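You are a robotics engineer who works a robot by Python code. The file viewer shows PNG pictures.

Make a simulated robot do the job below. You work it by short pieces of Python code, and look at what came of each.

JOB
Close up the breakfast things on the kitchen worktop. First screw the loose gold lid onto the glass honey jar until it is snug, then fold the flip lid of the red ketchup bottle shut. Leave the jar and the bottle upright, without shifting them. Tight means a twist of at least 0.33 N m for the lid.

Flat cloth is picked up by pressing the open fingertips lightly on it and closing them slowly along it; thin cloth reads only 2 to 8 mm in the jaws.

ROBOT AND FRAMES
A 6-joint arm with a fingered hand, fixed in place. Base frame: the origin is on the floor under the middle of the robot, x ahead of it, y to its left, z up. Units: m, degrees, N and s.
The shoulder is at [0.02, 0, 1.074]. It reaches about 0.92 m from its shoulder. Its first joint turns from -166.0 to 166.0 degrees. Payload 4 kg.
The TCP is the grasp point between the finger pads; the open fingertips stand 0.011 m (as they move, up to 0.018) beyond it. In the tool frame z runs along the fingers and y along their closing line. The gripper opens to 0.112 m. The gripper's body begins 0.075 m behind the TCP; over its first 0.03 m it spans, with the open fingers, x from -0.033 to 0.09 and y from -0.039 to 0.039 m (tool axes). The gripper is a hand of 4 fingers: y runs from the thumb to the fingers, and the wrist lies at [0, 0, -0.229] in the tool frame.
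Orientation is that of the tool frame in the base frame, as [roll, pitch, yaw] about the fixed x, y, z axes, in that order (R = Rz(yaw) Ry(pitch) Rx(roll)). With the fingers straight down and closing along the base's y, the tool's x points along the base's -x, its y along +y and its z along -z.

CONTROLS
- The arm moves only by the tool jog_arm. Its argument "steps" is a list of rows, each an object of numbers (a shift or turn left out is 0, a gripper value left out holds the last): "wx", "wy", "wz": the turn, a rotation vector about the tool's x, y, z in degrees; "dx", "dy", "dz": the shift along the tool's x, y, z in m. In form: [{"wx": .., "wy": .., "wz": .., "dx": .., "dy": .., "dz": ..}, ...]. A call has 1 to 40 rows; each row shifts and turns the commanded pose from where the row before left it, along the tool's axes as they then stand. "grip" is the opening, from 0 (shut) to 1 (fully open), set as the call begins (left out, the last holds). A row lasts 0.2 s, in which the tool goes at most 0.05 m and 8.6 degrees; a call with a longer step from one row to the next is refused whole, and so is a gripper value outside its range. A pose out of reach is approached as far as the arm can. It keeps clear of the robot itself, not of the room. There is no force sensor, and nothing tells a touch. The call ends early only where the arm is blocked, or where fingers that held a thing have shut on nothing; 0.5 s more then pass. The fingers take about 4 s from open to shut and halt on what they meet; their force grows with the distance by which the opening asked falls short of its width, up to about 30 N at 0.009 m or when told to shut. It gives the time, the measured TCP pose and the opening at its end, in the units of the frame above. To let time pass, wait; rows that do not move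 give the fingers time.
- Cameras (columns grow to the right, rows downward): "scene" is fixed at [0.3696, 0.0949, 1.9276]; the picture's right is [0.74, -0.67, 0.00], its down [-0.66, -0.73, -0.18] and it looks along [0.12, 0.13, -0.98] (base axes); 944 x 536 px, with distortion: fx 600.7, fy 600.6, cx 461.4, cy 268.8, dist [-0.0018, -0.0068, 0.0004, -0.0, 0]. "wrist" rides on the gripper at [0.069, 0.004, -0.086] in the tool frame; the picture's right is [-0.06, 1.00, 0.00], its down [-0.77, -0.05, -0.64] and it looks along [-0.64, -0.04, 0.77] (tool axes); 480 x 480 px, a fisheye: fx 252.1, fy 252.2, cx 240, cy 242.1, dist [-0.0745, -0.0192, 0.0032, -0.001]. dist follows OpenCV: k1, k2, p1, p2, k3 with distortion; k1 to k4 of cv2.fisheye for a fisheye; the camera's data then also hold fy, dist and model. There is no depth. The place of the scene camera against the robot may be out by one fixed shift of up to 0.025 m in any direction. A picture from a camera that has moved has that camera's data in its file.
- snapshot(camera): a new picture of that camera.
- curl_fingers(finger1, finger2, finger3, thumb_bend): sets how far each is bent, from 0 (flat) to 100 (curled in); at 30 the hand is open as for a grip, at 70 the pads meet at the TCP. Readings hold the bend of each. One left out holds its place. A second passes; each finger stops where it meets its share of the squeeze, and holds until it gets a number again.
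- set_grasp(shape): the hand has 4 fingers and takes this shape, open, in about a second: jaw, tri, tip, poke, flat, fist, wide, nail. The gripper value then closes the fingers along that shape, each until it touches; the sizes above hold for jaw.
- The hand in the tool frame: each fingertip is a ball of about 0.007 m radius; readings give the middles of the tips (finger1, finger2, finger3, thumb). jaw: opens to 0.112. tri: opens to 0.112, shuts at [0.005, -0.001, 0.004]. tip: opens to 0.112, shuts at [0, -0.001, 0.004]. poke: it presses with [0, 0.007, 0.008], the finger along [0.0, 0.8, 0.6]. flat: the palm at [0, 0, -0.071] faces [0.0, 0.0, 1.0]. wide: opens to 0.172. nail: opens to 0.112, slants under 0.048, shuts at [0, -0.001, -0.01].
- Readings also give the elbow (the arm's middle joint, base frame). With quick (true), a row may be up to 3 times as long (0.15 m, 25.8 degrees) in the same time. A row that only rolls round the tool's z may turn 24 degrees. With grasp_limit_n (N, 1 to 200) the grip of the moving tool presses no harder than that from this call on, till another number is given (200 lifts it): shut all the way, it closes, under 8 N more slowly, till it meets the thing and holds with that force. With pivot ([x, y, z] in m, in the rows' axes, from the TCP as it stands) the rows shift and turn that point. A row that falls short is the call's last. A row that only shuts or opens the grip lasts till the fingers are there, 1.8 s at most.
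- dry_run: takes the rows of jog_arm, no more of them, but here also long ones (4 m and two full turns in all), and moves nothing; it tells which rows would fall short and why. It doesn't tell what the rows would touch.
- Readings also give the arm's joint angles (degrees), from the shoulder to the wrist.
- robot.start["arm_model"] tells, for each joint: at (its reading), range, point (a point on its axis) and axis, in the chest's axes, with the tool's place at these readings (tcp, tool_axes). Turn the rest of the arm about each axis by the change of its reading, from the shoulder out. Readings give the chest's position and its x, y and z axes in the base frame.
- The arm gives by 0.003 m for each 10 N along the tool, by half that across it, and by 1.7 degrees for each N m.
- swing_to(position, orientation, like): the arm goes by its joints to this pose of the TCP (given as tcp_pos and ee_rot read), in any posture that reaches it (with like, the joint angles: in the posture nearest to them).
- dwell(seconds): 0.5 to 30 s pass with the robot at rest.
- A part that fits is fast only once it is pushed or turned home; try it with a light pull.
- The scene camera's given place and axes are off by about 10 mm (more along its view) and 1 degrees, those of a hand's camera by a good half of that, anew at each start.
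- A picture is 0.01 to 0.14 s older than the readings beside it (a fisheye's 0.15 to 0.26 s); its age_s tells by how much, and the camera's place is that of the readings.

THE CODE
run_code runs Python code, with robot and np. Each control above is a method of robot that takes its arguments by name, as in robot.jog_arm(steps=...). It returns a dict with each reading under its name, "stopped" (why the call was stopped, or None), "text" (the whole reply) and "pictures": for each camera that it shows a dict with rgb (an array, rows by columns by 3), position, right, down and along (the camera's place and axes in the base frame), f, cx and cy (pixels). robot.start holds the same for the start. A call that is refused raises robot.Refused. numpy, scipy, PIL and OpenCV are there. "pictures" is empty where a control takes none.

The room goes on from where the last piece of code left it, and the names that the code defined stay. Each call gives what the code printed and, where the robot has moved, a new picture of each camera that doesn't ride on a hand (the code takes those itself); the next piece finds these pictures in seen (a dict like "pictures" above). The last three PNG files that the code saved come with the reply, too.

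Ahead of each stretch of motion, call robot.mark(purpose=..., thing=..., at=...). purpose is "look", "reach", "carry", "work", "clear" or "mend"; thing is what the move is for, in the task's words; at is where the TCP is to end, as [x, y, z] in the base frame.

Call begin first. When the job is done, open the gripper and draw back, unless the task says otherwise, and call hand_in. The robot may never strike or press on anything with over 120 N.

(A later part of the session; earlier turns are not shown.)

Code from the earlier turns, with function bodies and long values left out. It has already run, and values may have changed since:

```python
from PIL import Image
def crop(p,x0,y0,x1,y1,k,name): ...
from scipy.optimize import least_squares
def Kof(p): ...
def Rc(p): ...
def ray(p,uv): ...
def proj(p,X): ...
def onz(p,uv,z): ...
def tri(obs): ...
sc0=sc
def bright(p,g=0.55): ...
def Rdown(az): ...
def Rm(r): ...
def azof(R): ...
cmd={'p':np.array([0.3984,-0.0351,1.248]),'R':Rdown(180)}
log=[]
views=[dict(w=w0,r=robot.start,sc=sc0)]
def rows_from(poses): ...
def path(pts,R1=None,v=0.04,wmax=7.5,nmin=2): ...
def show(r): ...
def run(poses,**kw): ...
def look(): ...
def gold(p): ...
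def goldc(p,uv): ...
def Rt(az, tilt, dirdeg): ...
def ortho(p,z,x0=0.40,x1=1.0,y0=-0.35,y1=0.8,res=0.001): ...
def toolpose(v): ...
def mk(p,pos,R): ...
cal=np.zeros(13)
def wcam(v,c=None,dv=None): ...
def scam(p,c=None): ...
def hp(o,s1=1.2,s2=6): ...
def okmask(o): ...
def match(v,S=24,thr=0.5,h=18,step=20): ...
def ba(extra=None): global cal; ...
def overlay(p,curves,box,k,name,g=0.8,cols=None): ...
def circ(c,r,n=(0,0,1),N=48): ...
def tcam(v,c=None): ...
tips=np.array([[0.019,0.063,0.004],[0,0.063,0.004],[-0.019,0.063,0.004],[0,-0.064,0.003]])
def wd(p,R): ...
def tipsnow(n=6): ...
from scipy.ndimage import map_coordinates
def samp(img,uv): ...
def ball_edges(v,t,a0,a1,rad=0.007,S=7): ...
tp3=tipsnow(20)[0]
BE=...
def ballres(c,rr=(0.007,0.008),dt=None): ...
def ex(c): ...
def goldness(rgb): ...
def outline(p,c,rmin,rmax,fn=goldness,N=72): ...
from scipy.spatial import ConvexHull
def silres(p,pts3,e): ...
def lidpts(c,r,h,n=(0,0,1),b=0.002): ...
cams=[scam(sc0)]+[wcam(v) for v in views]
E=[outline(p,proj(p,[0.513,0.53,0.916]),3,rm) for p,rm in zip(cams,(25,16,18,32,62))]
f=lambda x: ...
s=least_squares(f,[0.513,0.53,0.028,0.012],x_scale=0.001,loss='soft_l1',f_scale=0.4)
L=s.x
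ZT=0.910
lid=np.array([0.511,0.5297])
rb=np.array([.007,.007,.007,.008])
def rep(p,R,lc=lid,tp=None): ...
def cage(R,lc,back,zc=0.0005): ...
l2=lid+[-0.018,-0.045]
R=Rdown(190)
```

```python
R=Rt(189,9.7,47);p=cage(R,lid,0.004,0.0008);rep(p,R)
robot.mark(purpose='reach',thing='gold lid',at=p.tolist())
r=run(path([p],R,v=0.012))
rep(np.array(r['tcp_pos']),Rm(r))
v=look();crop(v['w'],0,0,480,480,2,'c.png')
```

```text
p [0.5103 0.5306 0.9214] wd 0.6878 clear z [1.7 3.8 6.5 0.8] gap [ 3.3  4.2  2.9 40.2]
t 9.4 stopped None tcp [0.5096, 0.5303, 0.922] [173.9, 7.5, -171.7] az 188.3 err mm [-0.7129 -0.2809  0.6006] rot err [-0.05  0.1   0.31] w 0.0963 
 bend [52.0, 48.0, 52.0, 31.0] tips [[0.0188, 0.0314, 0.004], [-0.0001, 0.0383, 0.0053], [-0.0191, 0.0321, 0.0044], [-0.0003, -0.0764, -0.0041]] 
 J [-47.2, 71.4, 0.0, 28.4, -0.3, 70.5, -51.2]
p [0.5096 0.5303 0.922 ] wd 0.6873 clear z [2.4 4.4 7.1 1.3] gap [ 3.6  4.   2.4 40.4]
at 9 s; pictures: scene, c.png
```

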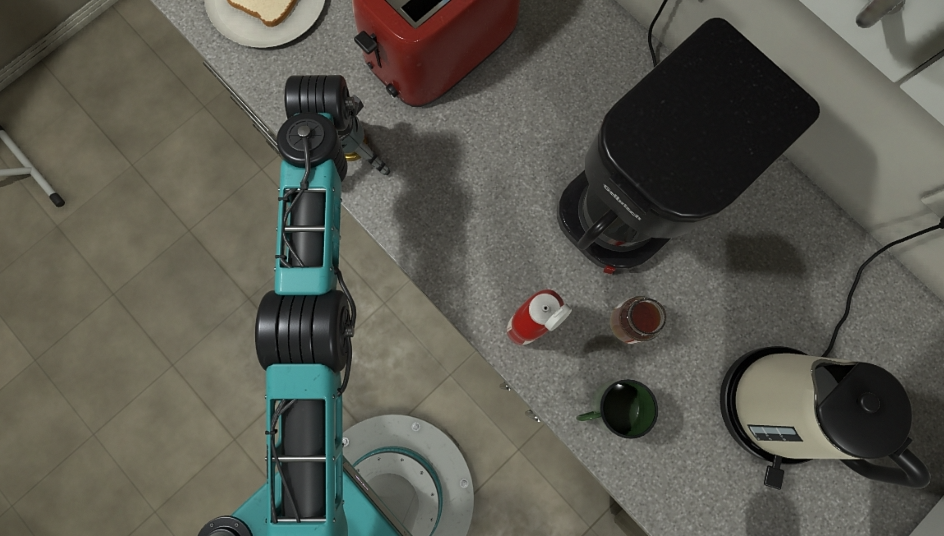

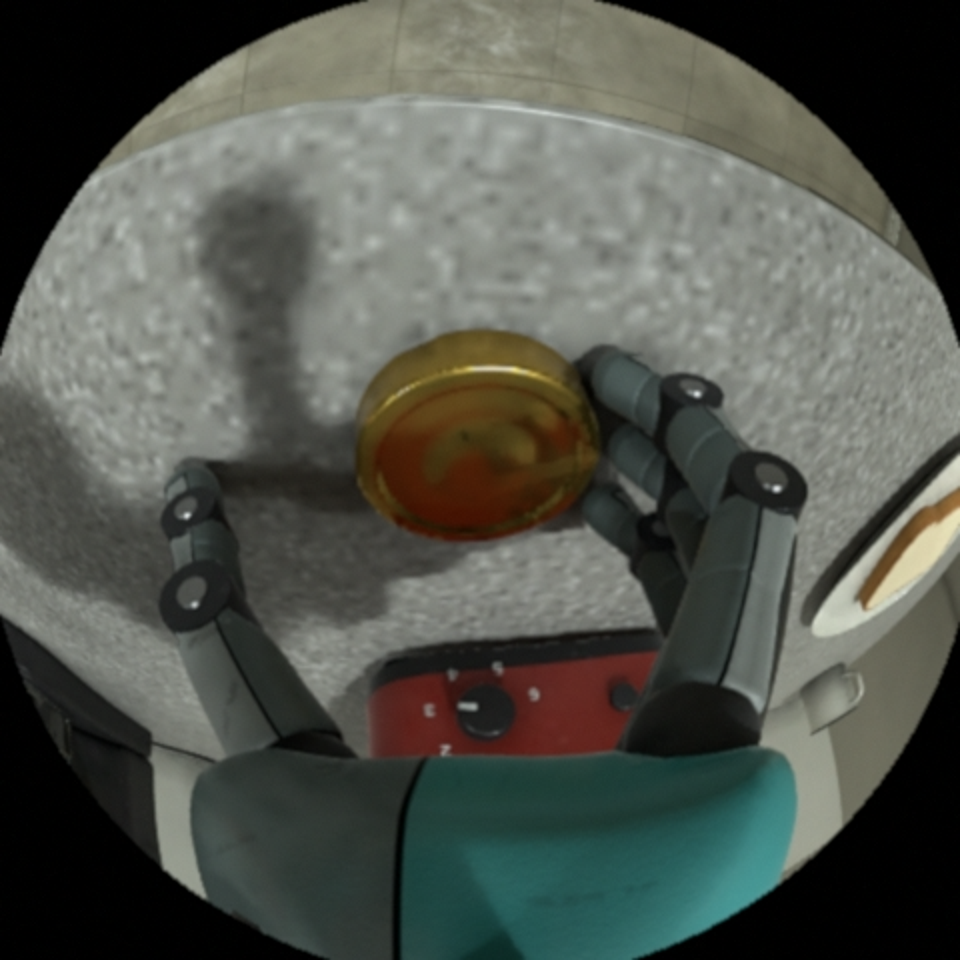

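```python
l2=lid+[-0.016,-0.046];n=8;t=np.arange(1,n+1)/n;s=0.5*t+0.5*(0.5-0.5*np.cos(np.pi*t));P=[]
for u_ in s:
    R=Rt(189,9.7*(1-u_),47);lc=lid+(l2-lid)*u_;p=cage(R,lc,0.004*(1-u_),0.0008);P.append((p,R))
robot.mark(purpose='work',thing='gold lid',at=P[-1][0].tolist())
r=run(P)
r=robot.curl_fingers(thumb_bend=48);log.append((dict(cmd),r));show(r)
v=look();crop(v['w'],0,0,480,480,2,'c.png')
```

```text
t 11.5 stopped None tcp [0.4957, 0.4801, 0.9223] [180.0, 0.0, -171.1] az 188.9 err mm [ 0.2933 -1.032  -0.1249] rot err [-0.  -0.   0.1] w 0.098 
 bend [51.0, 48.0, 52.0, 30.0] tips [[0.0188, 0.0324, 0.0033], [-0.0001, 0.0383, 0.0053], [-0.0191, 0.0321, 0.0044], [-0.0003, -0.0776, -0.0053]] 
 J [-45.3, 68.0, 0.0, 35.5, -0.3, 76.5, -53.3]
t 12.8 stopped None tcp [0.4958, 0.48, 0.9222] [180.0, 0.0, -171.1] az 188.9 err mm [ 0.3933 -1.132  -0.2249] rot err [-0.  -0.   0.1] w 0.0605 
 bend [52.0, 48.0, 52.0, 47.0] tips [[0.0193, 0.0322, 0.0033], [-0.0001, 0.0383, 0.0053], [-0.0191, 0.0321, 0.0044], [0.0004, -0.0411, 0.0029]] 
 J [-45.3, 67.9, 0.0, 35.6, -0.3, 76.4, -53.3]
at 13 s; pictures: scene, c.png
```

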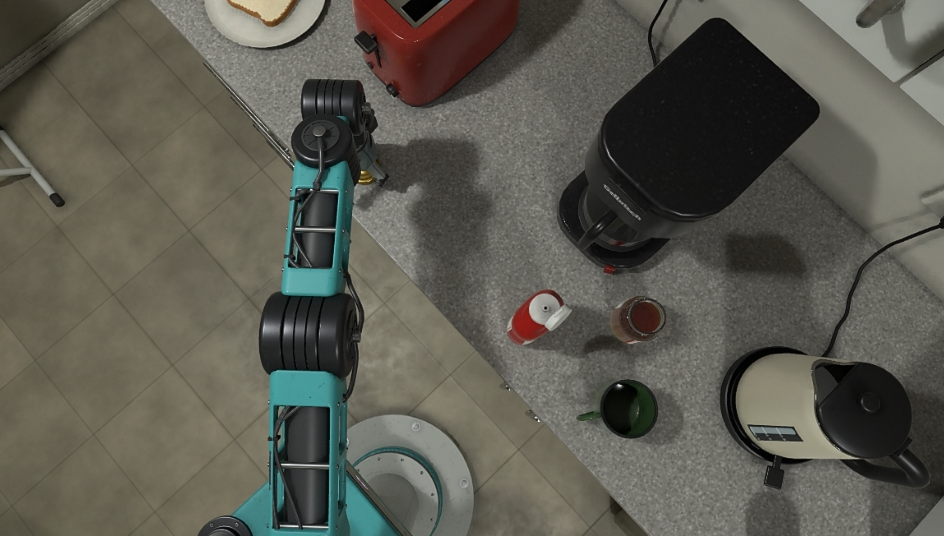

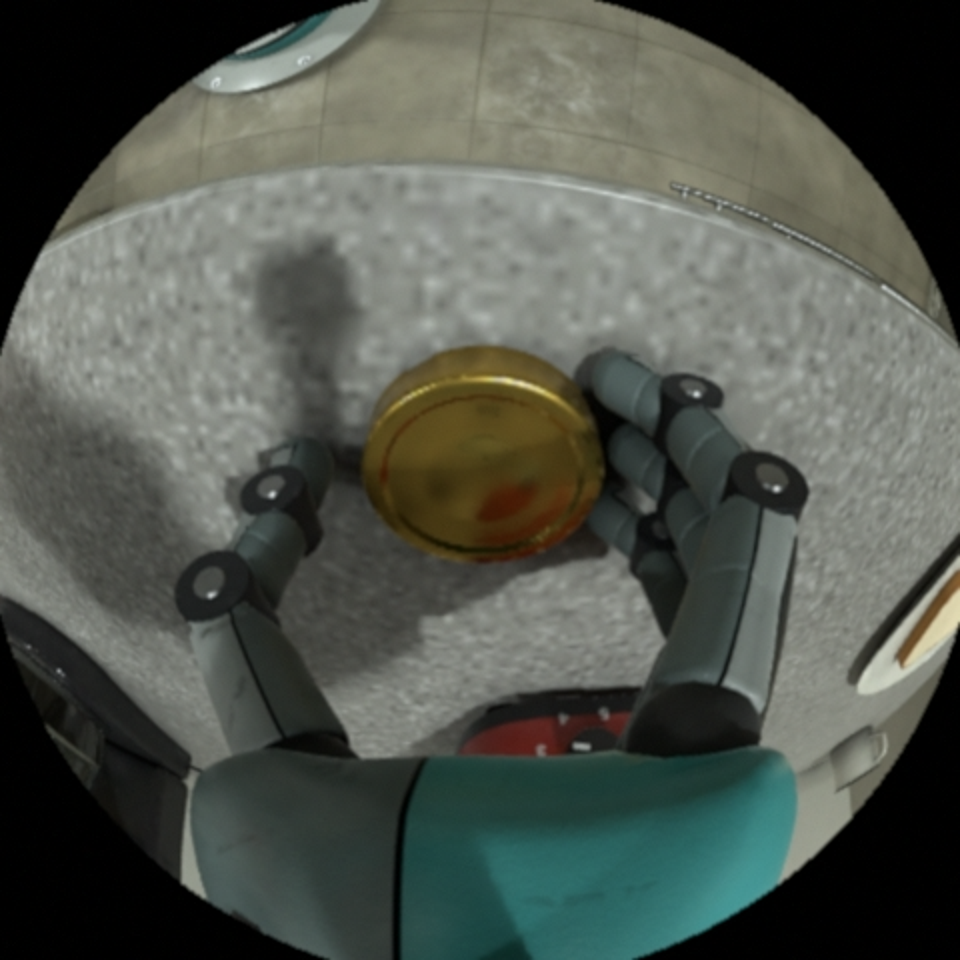

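```python
robot.mark(purpose='reach',thing='gold lid',at=cmd['p'].tolist())
hold=lambda n:[(cmd['p'],cmd['R'])]*n
r=run(hold(1),grip=0,grasp_limit_n=15)
v=look();crop(v['w'],0,0,480,480,2,'c.png')
print(tipsnow(10)[0])
def fitlid(v,x0=(0,0,0.012,0,0),rr=0.0281,h=0.0152,name='b.png',fixn=False):
    T=tcam(v);e=outline(T,proj(T,[x0[0],x0[1],x0[2]-0.008]),30,75)
    f=lambda x:np.r_[silres(T,lidpts(x[:3],rr,h,[x[3],x[4],-1]),e),x[3:]*(1000 if fixn else 0)]
    s=least_squares(f,x0,x_scale=[.001,.001,.001,.02,.02],loss='cauchy',f_scale=0.5);x=s.x
    print('lid bottom centre in tool mm',(x[:3]*1e3).round(1),'tilt deg',np.degrees(x[3:]).round(1),'res',np.median(np.abs(s.fun)).round(2))
    n=np.array([x[3],x[4],-1]);n/=np.linalg.norm(n)
    if name: overlay(T,[circ(x[:3],rr,n),circ(x[:3]+n*h,rr-0.002,n)],(140,150,350,310),5,name)
    return x
fitlid(views[-2],name=None);fitlid(views[-2],name=None,fixn=True);x=fitlid(v)
```

```text
t 14.2 stopped None tcp [0.4957, 0.48, 0.9222] [180.0, 0.0, -171.1] az 188.9 err mm [ 0.2933 -1.132  -0.2249] rot err [-0.  -0.   0.1] w 0.0487 
 bend [59.0, 52.0, 55.0, 50.0] tips [[0.0184, 0.0219, 0.0036], [0.0001, 0.0312, 0.0044], [-0.0188, 0.0277, 0.0041], [-0.0003, -0.0363, 0.0031]] 
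 J [-45.3, 67.9, 0.0, 35.6, -0.3, 76.4, -53.3]
[[ 0.0192  0.0219  0.0037]
 [ 0.0002  0.031   0.0037]
 [-0.0189  0.027   0.0037]
 [ 0.0001 -0.036   0.0027]]
lid bottom centre in tool mm [-2.6  0.4 11.1] tilt deg [-1.6  0.3] res 0.2
lid bottom centre in tool mm [-3.1  0.4 11.6] tilt deg [-0.  0.] res 0.32
lid bottom centre in tool mm [-3.2 -2.3 11.3] tilt deg [0.4 0.3] res 0.23
at 14 s; pictures: scene, c.png, b.png
```

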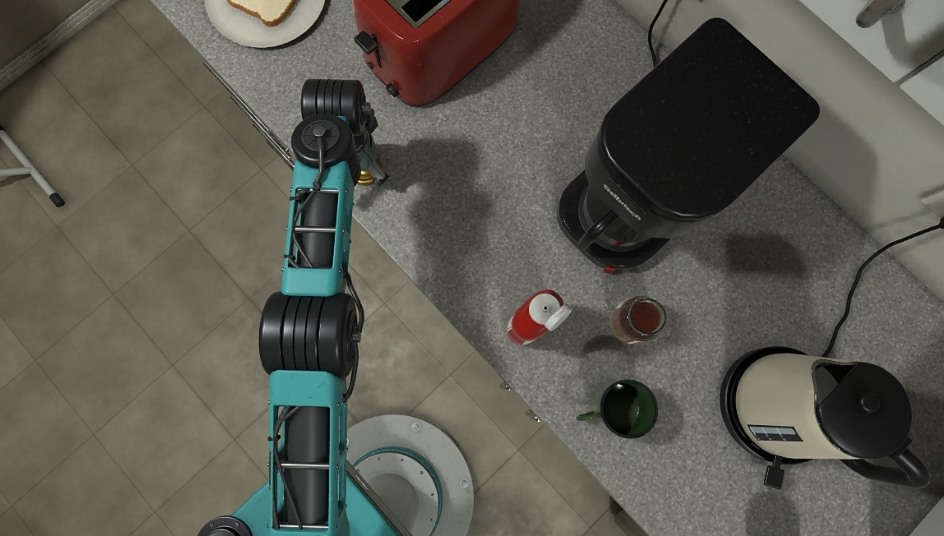

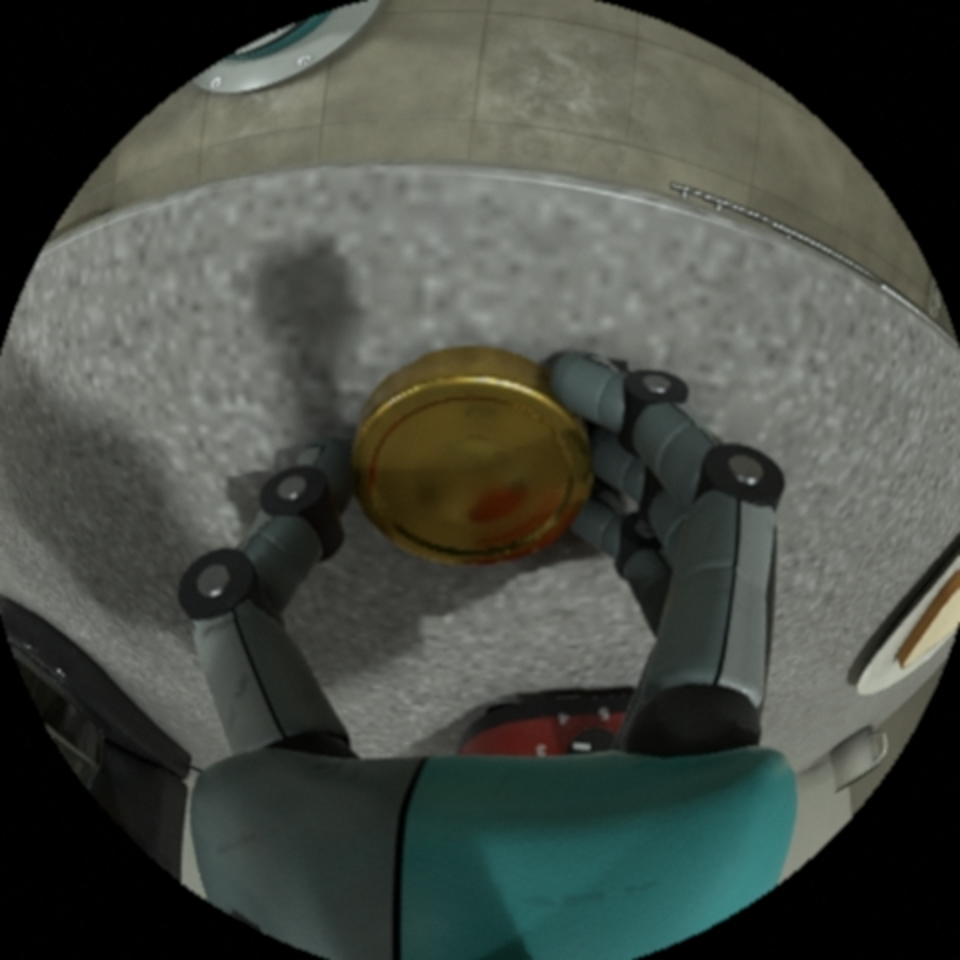

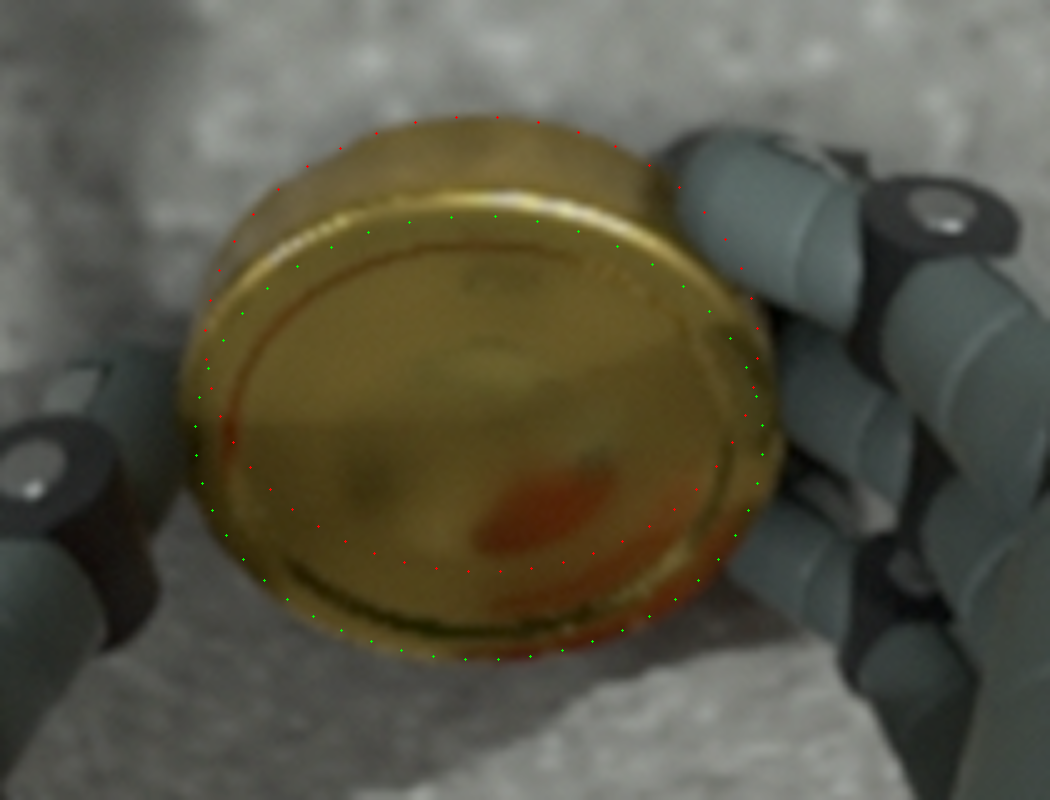

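```python
for i in(4,6): views[i]['m']=match(views[i],S=6,thr=0.7,step=14)
ba(ex)
A=scam(sc0);B=wcam(views[0]);C=wcam(views[1])
print('rim',tri([(A,(647.0,315.7)),(C,(180.5,258))]))
print('nozzle',tri([(C,(239.3,240.8)),(A,(545.2,307.6))]))
print('logo',tri([(C,(267.5,348)),(A,(622,201.5))]))
J=tri([(A,(647.0,315.7)),(C,(180.5,258))])[0]
def jarshow(J,rr=0.025,rb_=0.032,name='a.png'):
    ims=[]
    for p in(A,B,C):
        c=proj(p,[J[0],J[1],0.96]).astype(int)
        ims.append(overlay(p,[circ(J,rr),circ([J[0],J[1],ZT+0.004],rb_)],(c[0]-36,c[1]-40,c[0]+36,c[1]+40),9,None))
    Image.fromarray(np.hstack(ims)).save(name)
jarshow(J)
```

```text
cal [ 0.0017  0.0012 -0.0061 -0.0029 -0.0067 -0.0005  0.0065  0.0104 -0.038   0.0027  0.0025  0.0189  0.9099] 
sd [0.0004 0.0002 0.0005 0.0005 0.0008 0.0008 0.0008 0.0008 0.0008 0.0008 0.0007 0.0009 0.0006]
265 median mm 0.33899827360645074 [ 0.3707  0.8273 -0.2073  0.687   0.1551  1.13  ]
325 median mm 0.29108378540098523 [-0.218  -1.4094 -0.6336 -1.1413  1.2479  0.9027]
217 median mm 0.10862959853398656 [-0.8366  0.3421  0.2681 -0.9428  1.2268  0.0466]
344 median mm 0.11027340813227282 [-0.4253  0.0177  0.1744  0.5373 -1.5681 -0.8668]
149 median mm 0.15981192431151858 [ 0.957  -0.0013  0.6381  1.4811 -0.9469 -0.527 ]
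241 median mm 0.1548178929465391 [ 0.1488  0.2178 -0.2142 -1.0289 -0.4191 -0.844 ]
rim (array([ 0.6409, -0.0126,  1.0031]), [2.6704151701279536e-05, 2.670415170112567e-05])
nozzle (array([0.5203, 0.1005, 1.1086]), [0.0005448763377294036, 0.0005448763377293804])
logo (array([0.6758, 0.1301, 1.161 ]), [0.0006373677766035398, 0.0006373677766034816])
at 14 s; pictures: a.png
```

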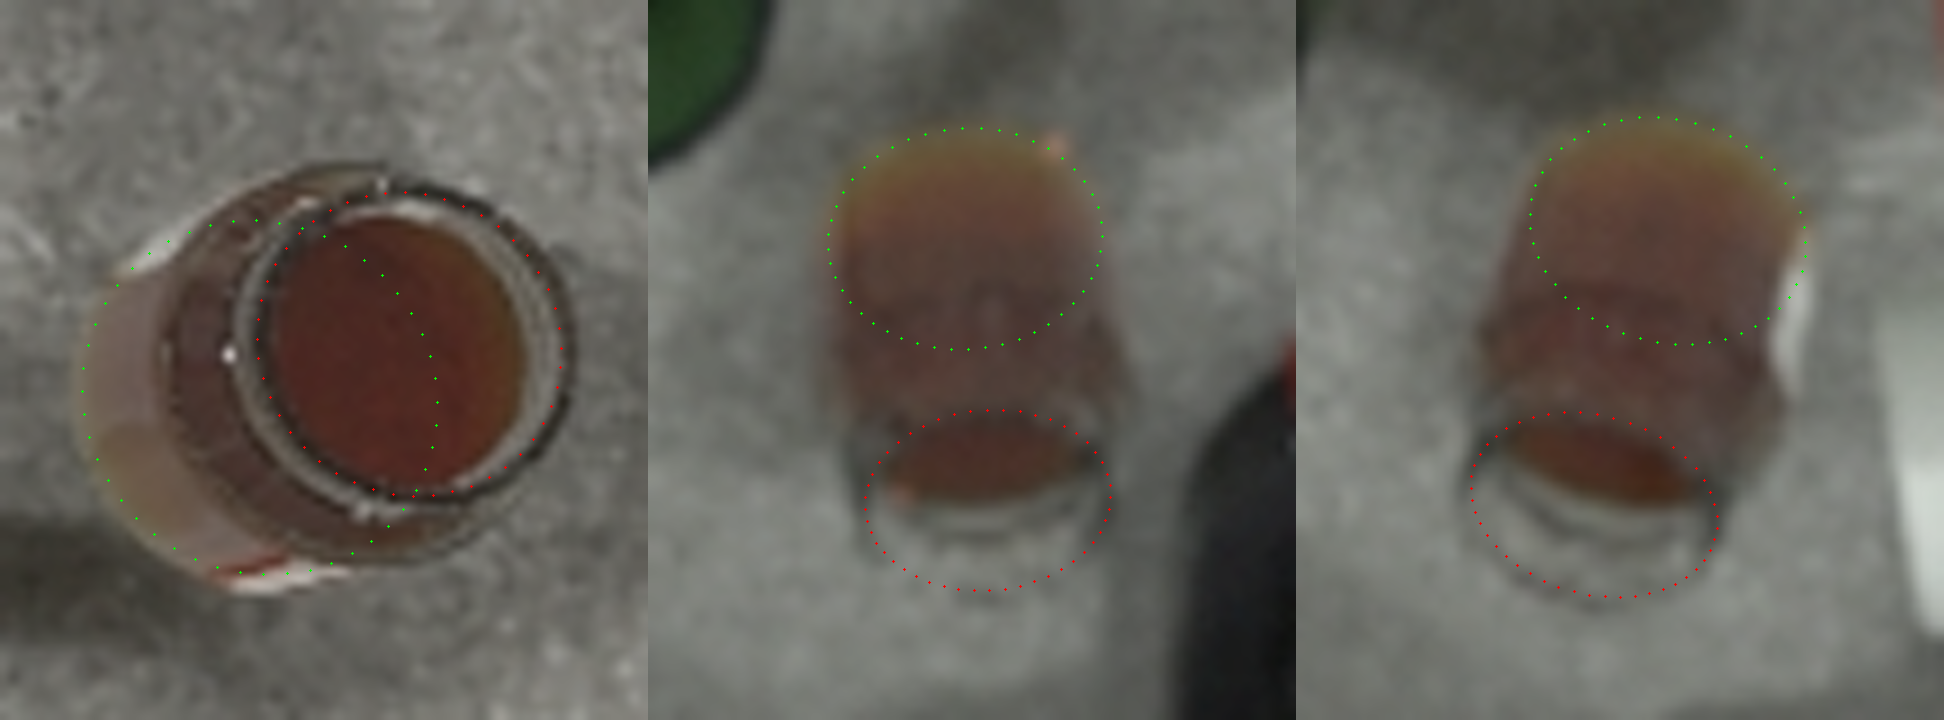

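```python
J=np.array([0.641,-0.013,1.004])
top=np.array([(210,440),(230,520),(330,625),(400,690),(450,718),(520,728),(600,705),(750,560),(920,380)])/3.3+[540,0]
for z in(1.20,1.22,1.24):
    X=onz(A,top,z);d=X[:,:2]-J[:2];print(z,'\n',np.c_[X[:,:2],np.linalg.norm(d,axis=1),np.degrees(np.arctan2(d[:,1],d[:,0]))])
X=onz(A,np.array([(340,780),(400,787),(460,775)])/3.3+[540,0],1.12);print(X,np.linalg.norm(X[:,:2]-J[:2],axis=1))
print('handle',tri([(A,(590,236)),(C,(265,290))]))
print('kettle',onz(A,[(722,400),(728,375)],0.92),onz(A,[(820,362)],1.12))
for z in(1.01,1.04,1.07,1.09): print(z,wd(np.r_[J[:2],z],Rdown(250)))
overlay(C,[onz(A,top,z) for z in(1.20,1.22,1.24)],(190,220,340,400),5,'a.png',g=0.5);
```

```text
1.2 
 [[ 0.7058  0.2035  0.226  73.3335]
 [ 0.6888  0.1767  0.1957 75.8638]
 [ 0.6863  0.1239  0.1442 71.6735]
 [ 0.687   0.0897  0.1125 65.8775]
 [ 0.6924  0.0702  0.0978 58.2583]
 [ 0.7081  0.0504  0.0923 43.3841]
 [ 0.7354  0.0364  0.1065 27.6331]
 [ 0.8163  0.0357  0.1819 15.5383]
 [ 0.9158  0.0389  0.2796 10.7034]]
1.22 
 [[ 0.6963  0.2007  0.2207 75.4998]
 [ 0.6797  0.1747  0.1916 78.3426]
 [ 0.6773  0.1233  0.1411 75.0754]
 [ 0.678   0.0901  0.1095 70.283 ]
 [ 0.6833  0.0712  0.0942 63.3368]
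 [ 0.6984  0.052   0.0867 48.5257]
 [ 0.725   0.0384  0.0985 31.4786]
 [ 0.8035  0.0377  0.1702 17.3441]
 [ 0.9001  0.0409  0.2647 11.7425]]
1.24 
 [[ 0.6867  0.1978  0.2157 77.7697]
 [ 0.6707  0.1726  0.188  80.9231]
 [ 0.6683  0.1228  0.1385 78.6164]
 [ 0.6689  0.0906  0.1073 74.9029]
 [ 0.6741  0.0722  0.0914 68.7709]
 [ 0.6888  0.0536  0.082  54.3167]
 [ 0.7146  0.0404  0.0909 35.9872]
 [ 0.7907  0.0398  0.1588 19.4135]
 [ 0.8845  0.0428  0.2498 12.9057]]
[[0.6784 0.0787 1.12  ]
 [0.6937 0.0603 1.12  ]
 [0.7148 0.0473 1.12  ]] [0.099  0.0903 0.0953]
handle (array([0.6408, 0.1293, 1.0804]), [0.0012762182212937487, 0.0012762182212937708])
kettle [[ 0.655  -0.1968  0.92  ]
 [ 0.6909 -0.1772  0.92  ]] [ 0.7231 -0.1882  1.12  ]
1.01 0.6426779909099113
1.04 0.651026113147545
1.07 0.6606322729022553
1.09 0.667708768850612
at 14 s; pictures: a.png
```

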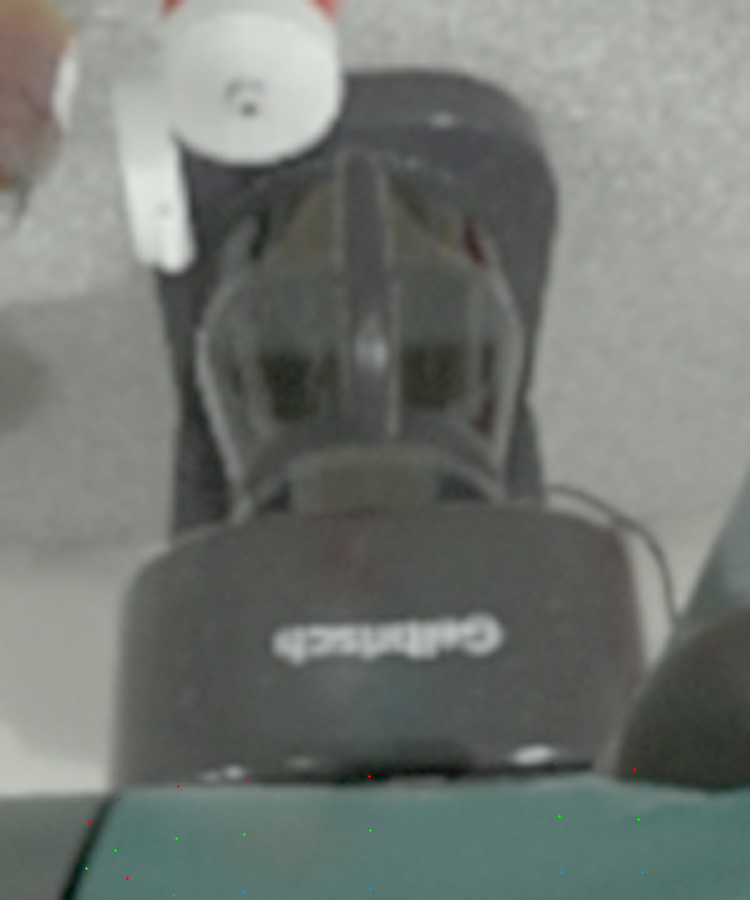

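```python
robot.mark(purpose='carry',thing='gold lid',at=[0.641,-0.013,1.01])
P=path([[0.491,0.468,0.955],[0.485,0.33,1.12],[0.50,0.17,1.205],[0.535,0.05,1.205],[0.59,-0.012,1.15],[0.618,-0.014,1.10]],Rdown(250),v=0.042)
print(len(P),max(wd(*q) for q in P),P[0][0],P[1][0])
d=robot.dry_run(steps=rows_from(P))['text'];print(d)
if d.startswith('every'):
    r=run(P);v=look();crop(v['w'],0,0,480,480,2,'c.png');x=fitlid(v,name=None)
    v['m']=match(v,S=6,thr=0.7,step=14);ba(ex);W=wcam(v);c=proj(W,J).astype(int)
    overlay(W,[circ(J,0.026),circ([J[0],J[1],ZT+0.004],0.033)],(c[0]-70,c[1]-90,c[0]+70,c[1]+50),7,'a.png')
```

```text
23 0.6769391919324268 [0.4929 0.4752 0.9386] [0.4909 0.467  0.9569]
every row is in reach
fingertips at the last pose, as now bent (base frame): [[0.59, -0.024, 1.096], [0.588, -0.003, 1.096], [0.599, 0.013, 1.096], [0.651, -0.026, 1.097]]
t 19.3 stopped None tcp [0.6167, -0.0138, 1.0991] [179.9, 0.0, -110.0] az 250.0 err mm [-1.3  0.2 -0.9] rot err [-0.1 -0.  -0. ] w 0.048 
 bend [60.0, 53.0, 56.0, 50.0] tips [[0.0184, 0.0219, 0.0036], [0.0001, 0.0312, 0.0044], [-0.0188, 0.0277, 0.0041], [-0.0003, -0.0363, 0.0031]] 
 J [1.3, 43.3, 0.0, 54.3, -0.3, 82.5, -160.9]
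lid bottom centre in tool mm [-3.4 -2.5 10.9] tilt deg [-0.2  1.3] res 0.26
cal [ 0.0013  0.0014 -0.0054 -0.0032 -0.0063 -0.0008  0.0067  0.0102 -0.0388  0.0036  0.0024  0.0177  0.9092] 
sd [0.0004 0.0002 0.0005 0.0004 0.0007 0.0007 0.0007 0.0007 0.0008 0.0007 0.0006 0.0008 0.0005]
265 median mm 0.33438935453007534 [ 0.7913  0.7883 -0.3864  0.7064  0.0367  1.8965]
325 median mm 0.28913702148871734 [ 0.0692 -1.458  -0.7532 -1.0651  1.2038  1.7155]
217 median mm 0.11801820553305474 [-0.599   0.2399  0.2702 -1.0184  1.2584  0.9045]
344 median mm 0.11310480307835763 [-0.5918  0.1629  0.0429  0.5547 -1.2353 -0.0146]
149 median mm 0.15913062038279535 [ 0.8647  0.082   0.4951  1.4383 -0.6946  0.2903]
241 median mm 0.15745810326578133 [ 0.1613  0.3418 -0.2552 -1.1123 -0.1964 -0.0048]
255 median mm 0.1955919857918423 [-0.6987 -0.1624  0.6127  0.9449 -0.263  -4.7127]
at 19 s; pictures: scene, c.png, a.png
```

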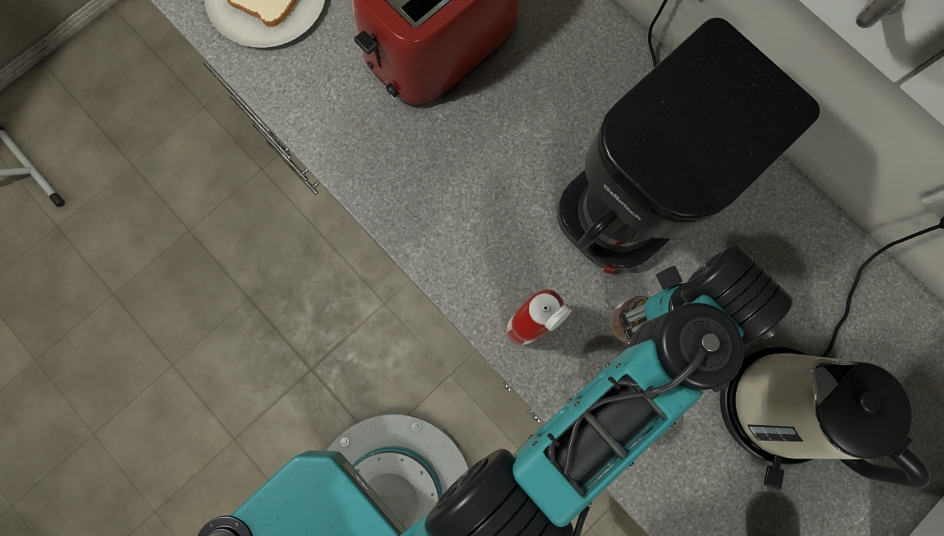

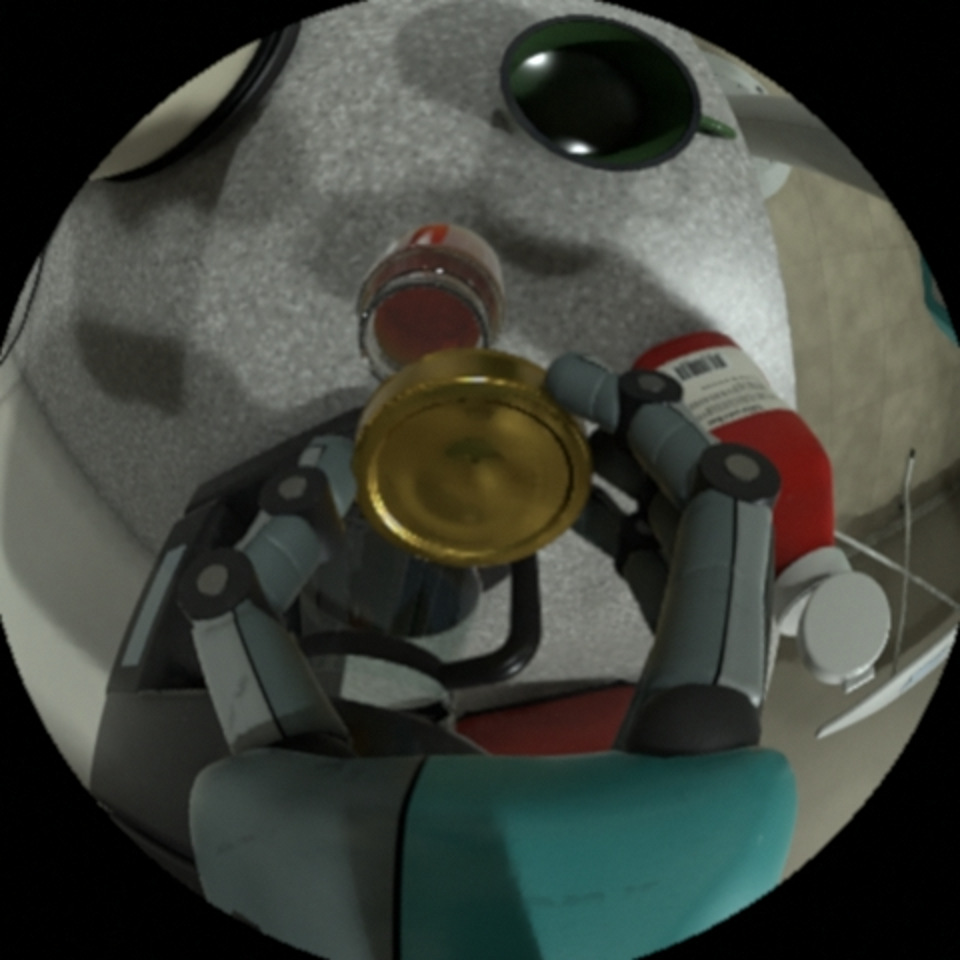

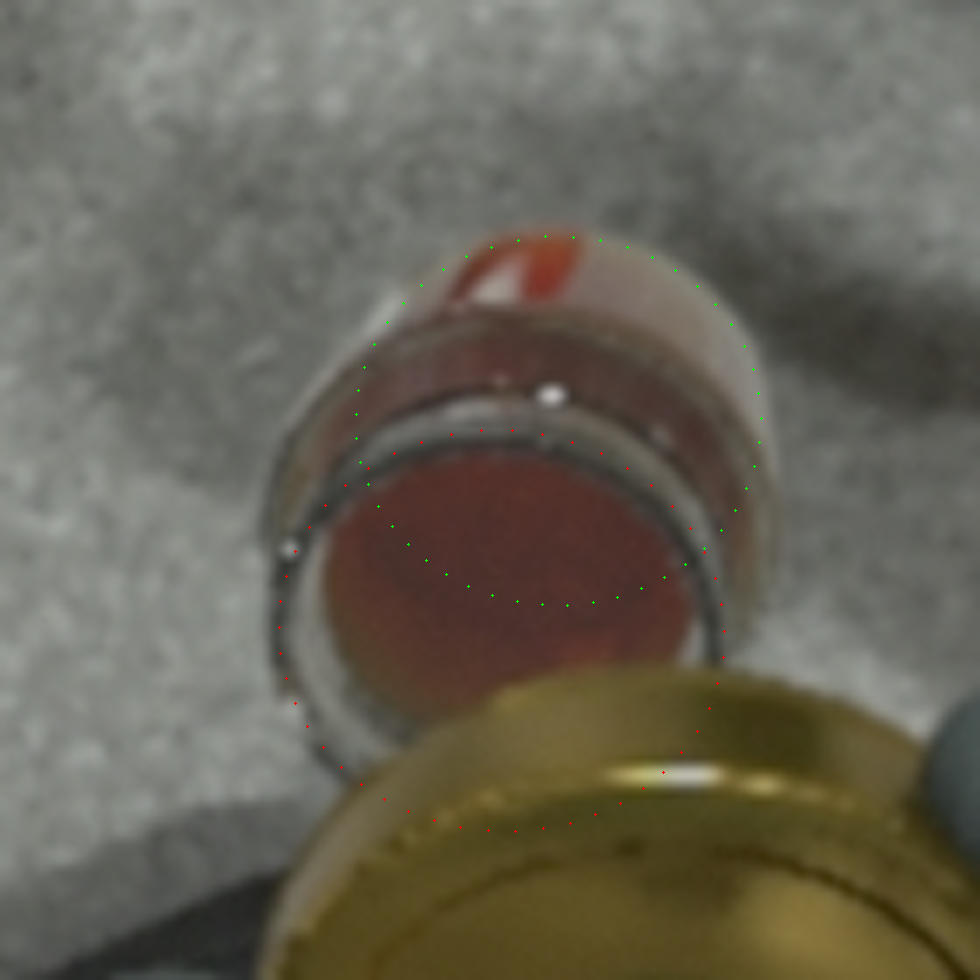

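```python
def darkring(p,J,rr,S=3,N=72):
    uv=proj(p,circ(J,rr,N=N));c=uv.mean(0);out=[]
    for q in uv:
        n=(q-c)/np.linalg.norm(q-c);s=np.arange(-S,S,0.1);a=samp(p['rgb'],q+s[:,None]*n)
        if (a[:,1]-a[:,2]).max()>18: continue
        g=a[:,0];i=g.argmin()
        if 4<i<len(s)-5 and min(g[:i].max(),g[i:].max())-g[i]>6: out.append(q+s[i]*n)
    return np.array(out)
def fitring(cs,J,rr=0.0255):
    E=[darkring(p,J,rr) for p in cs]
    f=lambda x:np.concatenate([silres(p,circ(x[:3],x[3],N=180),e) for p,e in zip(cs,E)])
    s=least_squares(f,np.r_[J,rr],x_scale=0.001,loss='cauchy',f_scale=0.4);print([len(e) for e in E],s.x,np.median(np.abs(s.fun)));return s.x
v7=views[-1]
x=fitring([scam(sc0),wcam(v7)],J);x=fitring([scam(sc0),wcam(v7)],x[:3],x[3]);x2=fitring([scam(sc0),wcam(v7),wcam(views[1])],x[:3],x[3])
J=x[:3];RR=x[3]
LO=np.array([-0.0033,-0.0024,0])
R=Rdown(257);p=np.r_[J[:2],J[2]+0.011+0.02]-R@LO;print(p)
r=run(path([[p[0]-0.004,p[1],p[2]+0.025],p],R,v=0.02)+[(p,R)])
v=look();v8=v;crop(v['w'],0,0,480,480,2,'c.png');x=fitlid(v,name=None)
W=wcam(v);c=proj(W,J).astype(int)
overlay(W,[circ(J,RR),circ([J[0],J[1],ZT+0.004],0.033)],(c[0]-80,c[1]-110,c[0]+80,c[1]+50),6,'a.png');
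```

```text
[68, 46] [ 0.6419 -0.0127  1.0045  0.0253] 0.12468730066926526
[68, 46] [ 0.642  -0.0127  1.0045  0.0253] 0.1697624234837054
[68, 46, 48] [ 0.642  -0.0127  1.0043  0.0253] 0.1992626460219924
[ 0.6389 -0.0154  1.0355]
t 20.7 stopped None tcp [0.6375, -0.0148, 1.0331] [-179.9, -0.2, -103.0] az 257.0 err mm [-1.3851  0.5756 -2.3754] rot err [ 0.1  0.2 -0. ] w 0.048 
 bend [60.0, 53.0, 56.0, 50.0] tips [[0.0184, 0.0219, 0.0036], [0.0001, 0.0312, 0.0044], [-0.0188, 0.0277, 0.0041], [-0.0003, -0.0363, 0.0031]] 
 J [1.3, 48.7, 0.0, 55.9, 0.8, 75.5, -169.0]
lid bottom centre in tool mm [-3.1 -2.  11.6] tilt deg [2.6 2.7] res 0.61
at 21 s; pictures: scene, c.png, a.png
```

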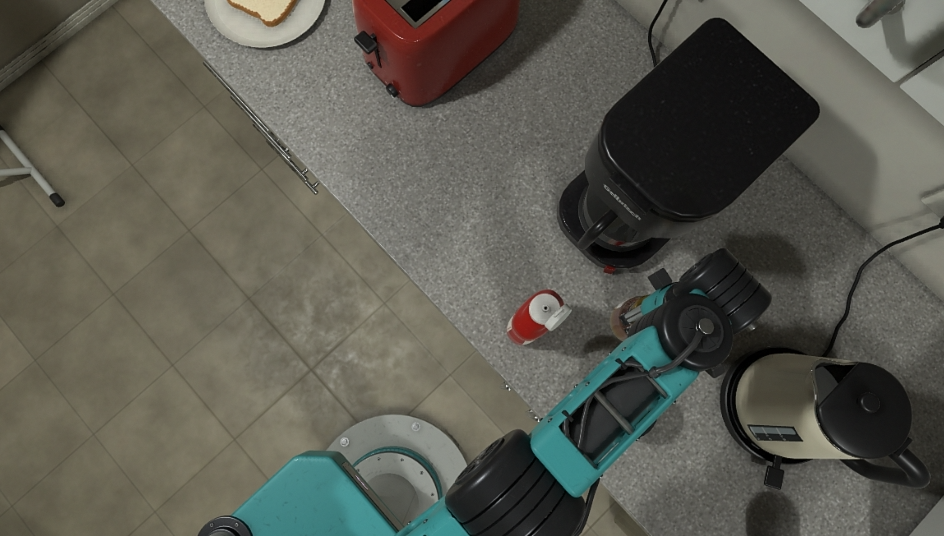

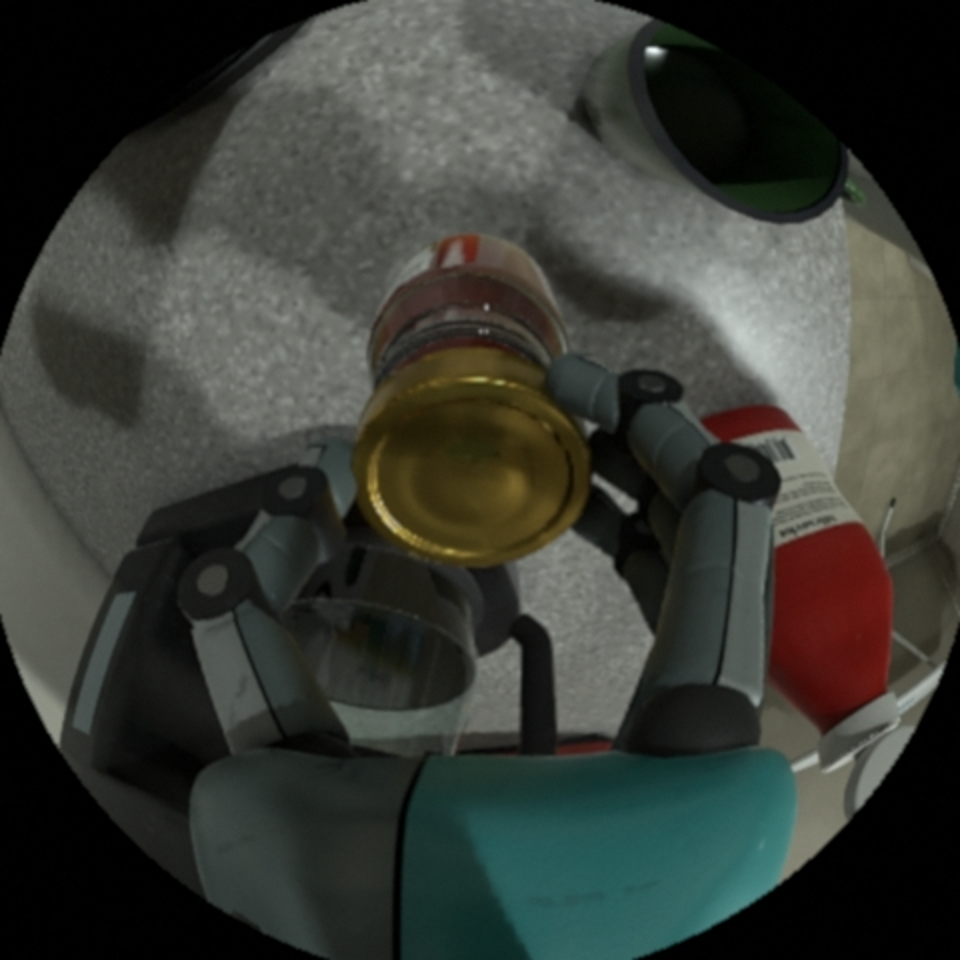

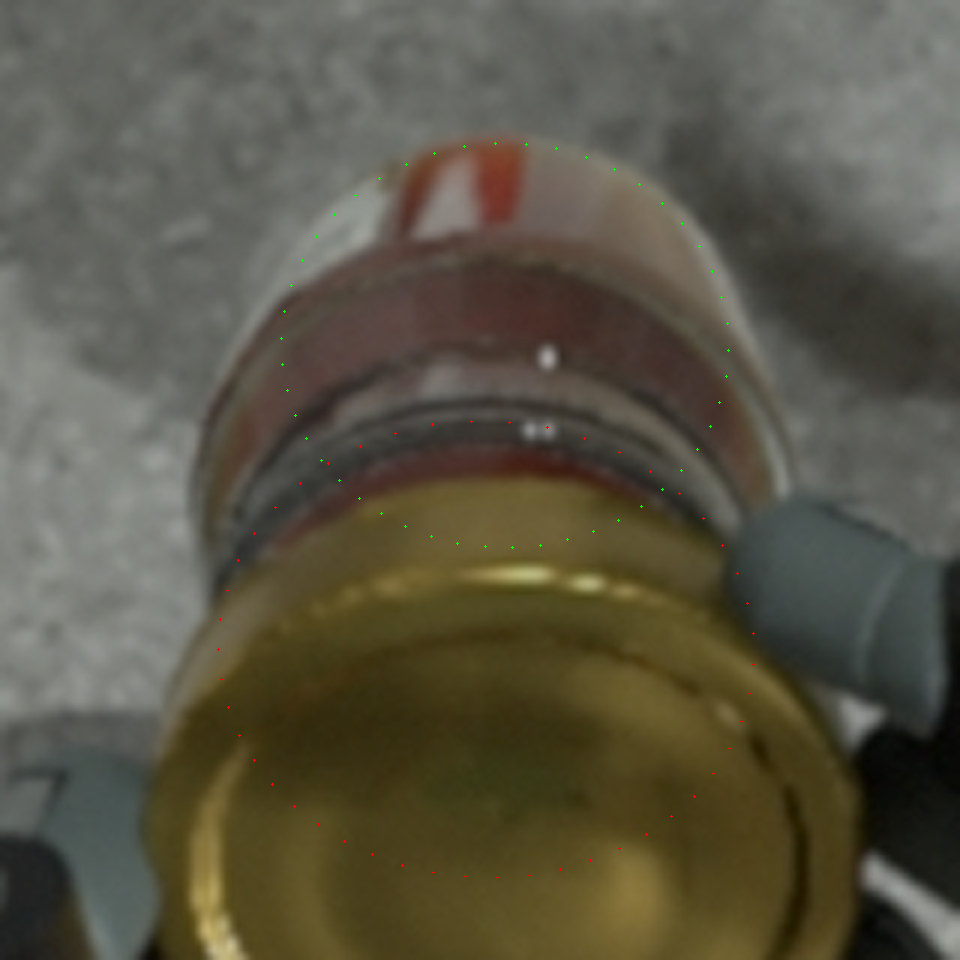

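```python
def locate(v,pr=True):
    v.pop('dv',None)
    for it in range(2):
        m=match(v,S=7 if it==0 else 3,thr=0.65,step=10,h=14);A=scam(sc0);X=onz(A,m[:,2:4],cal[12])
        f=lambda d:np.r_[(proj(wcam(v,dv=d),X)-m[:,:2]).ravel()/0.3,d[:3]/0.003,d[3:]/0.005]
        s=least_squares(f,np.zeros(6),x_scale=0.001,loss='cauchy',f_scale=1.5);v['dv']=s.x
    W=wcam(v);T=tcam(v);Rt_=Rc(W)@Rc(T).T;p=W['position']-Rt_@T['position'];v['pose']=(p,Rt_)
    if pr: print('n',len(m),'res',np.median(np.abs(s.fun)).round(2),'vis tcp',p,'az %.2f'%azof(Rt_),'z axis',Rt_[:,2],'vs cmd mm',((p-v['cmd']['p'])*1e3).round(1),'vs read',((p-v['r']['tcp_pos'])*1e3).round(1))
    return p,Rt_
for v in views[1:]: p,R=locate(v)
print('lid centre - jar',(p+R@LO-J)*1e3)
W=wcam(v8);c=proj(W,J).astype(int)
overlay(W,[circ(J,RR),circ([J[0],J[1],ZT+0.004],0.0335),circ([J[0],J[1],0.977],0.0335)],(c[0]-80,c[1]-110,c[0]+80,c[1]+50),6,'a.png');
```

```text
n 1255 res 0.18 vis tcp [0.4191 0.1093 1.2248] az 180.07 z axis [-0.0005 -0.0026 -1.    ] vs cmd mm [-0.9 -0.7 -0.2] vs read [-0.4 -1.3 -0.4]
n 940 res 0.17 vis tcp [0.4791 0.4403 1.0887] az 215.01 z axis [-0.003  -0.0016 -1.    ] vs cmd mm [-0.9  0.3 -1.3] vs read [ 0.8 -0.  -0.3]
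n 617 res 0.17 vis tcp [0.5139 0.5324 0.961 ] az 179.26 z axis [ 0.1449  0.135  -0.9802] vs cmd mm [1.9 1.4 1. ] vs read [ 0.1  0.  -0.9]
n 419 res 0.21 vis tcp [0.5103 0.5299 0.9229] az 188.30 z axis [ 0.1142  0.1254 -0.9855] vs cmd mm [-0.  -0.7  1.5] vs read [ 0.7 -0.4  0.9]
n 597 res 0.22 vis tcp [0.4954 0.4806 0.9224] az 188.92 z axis [-0.      0.0014 -1.    ] vs cmd mm [ 0.  -0.5 -0. ] vs read [-0.4  0.6  0.2]
n 608 res 0.21 vis tcp [0.4954 0.4806 0.9224] az 188.92 z axis [-0.0001  0.0015 -1.    ] vs cmd mm [ 0.  -0.6 -0. ] vs read [-0.3  0.6  0.2]
n 656 res 0.24 vis tcp [ 0.6161 -0.0137  1.1   ] az 249.77 z axis [-0.0031  0.0024 -1.    ] vs cmd mm [-1.9  0.3  0. ] vs read [-0.6  0.1  0.9]
n 490 res 0.26 vis tcp [ 0.637  -0.016   1.0336] az 256.78 z axis [-0.004  -0.0004 -1.    ] vs cmd mm [-1.9 -0.6 -1.8] vs read [-0.5 -1.2  0.5]
lid centre - jar [-1.8611 -0.6547 29.1528]
at 21 s; pictures: a.png
```

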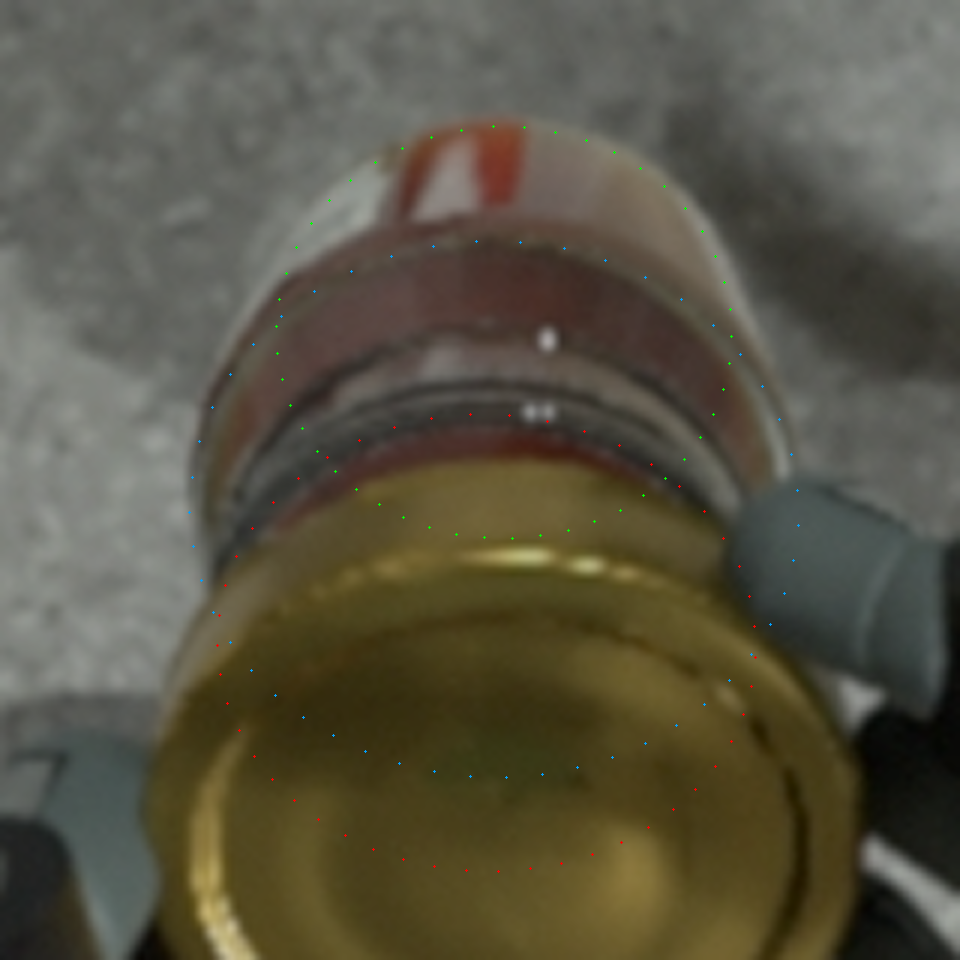

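```python
OFF=np.array([0.0016,0.0004,0])
R=Rdown(257);p=np.r_[J[:2],1.0140]-R@LO+OFF
r=run(path([p+[0,0,0.010],p],R,v=0.007)+[(p,R)])
def chk(name='a.png'):
    v=look();p,R=locate(v);print('lid centre - jar',((p+R@LO-J)*1e3).round(1))
    W=wcam(v);overlay(W,[circ([J[0],J[1],ZT+0.004],0.0335),circ([J[0],J[1],0.977],0.0335),circ(p+R@(LO+[0,0,0.011]),0.028,R[:,2]),circ(p+R@(LO+[0,0,-0.0042]),0.026,R[:,2])],(140,100,330,300),5,name);return v
v=chk()
```

```text
t 22.0 stopped None tcp [0.6396, -0.0146, 1.0171] [-179.9, -0.2, -103.0] az 257.0 err mm [-0.8851  0.3756  3.1   ] rot err [ 0.1  0.2 -0. ] w 0.048 
 bend [60.0, 53.0, 56.0, 50.0] tips [[0.0198, 0.0207, 0.0041], [0.0001, 0.0312, 0.0044], [-0.0188, 0.0277, 0.0041], [-0.0008, -0.0377, 0.003]] 
 J [1.2, 49.8, 0.0, 56.7, 0.6, 73.5, -168.8]
n 459 res 0.26 vis tcp [ 0.6403 -0.0158  1.0173] az 257.17 z axis [-0.0015 -0.0013 -1.    ] vs cmd mm [-0.2 -0.8  3.3] vs read [ 0.7 -1.2  0.2]
lid centre - jar [ 1.4 -0.4 12.8]
at 22 s; pictures: scene, a.png
```

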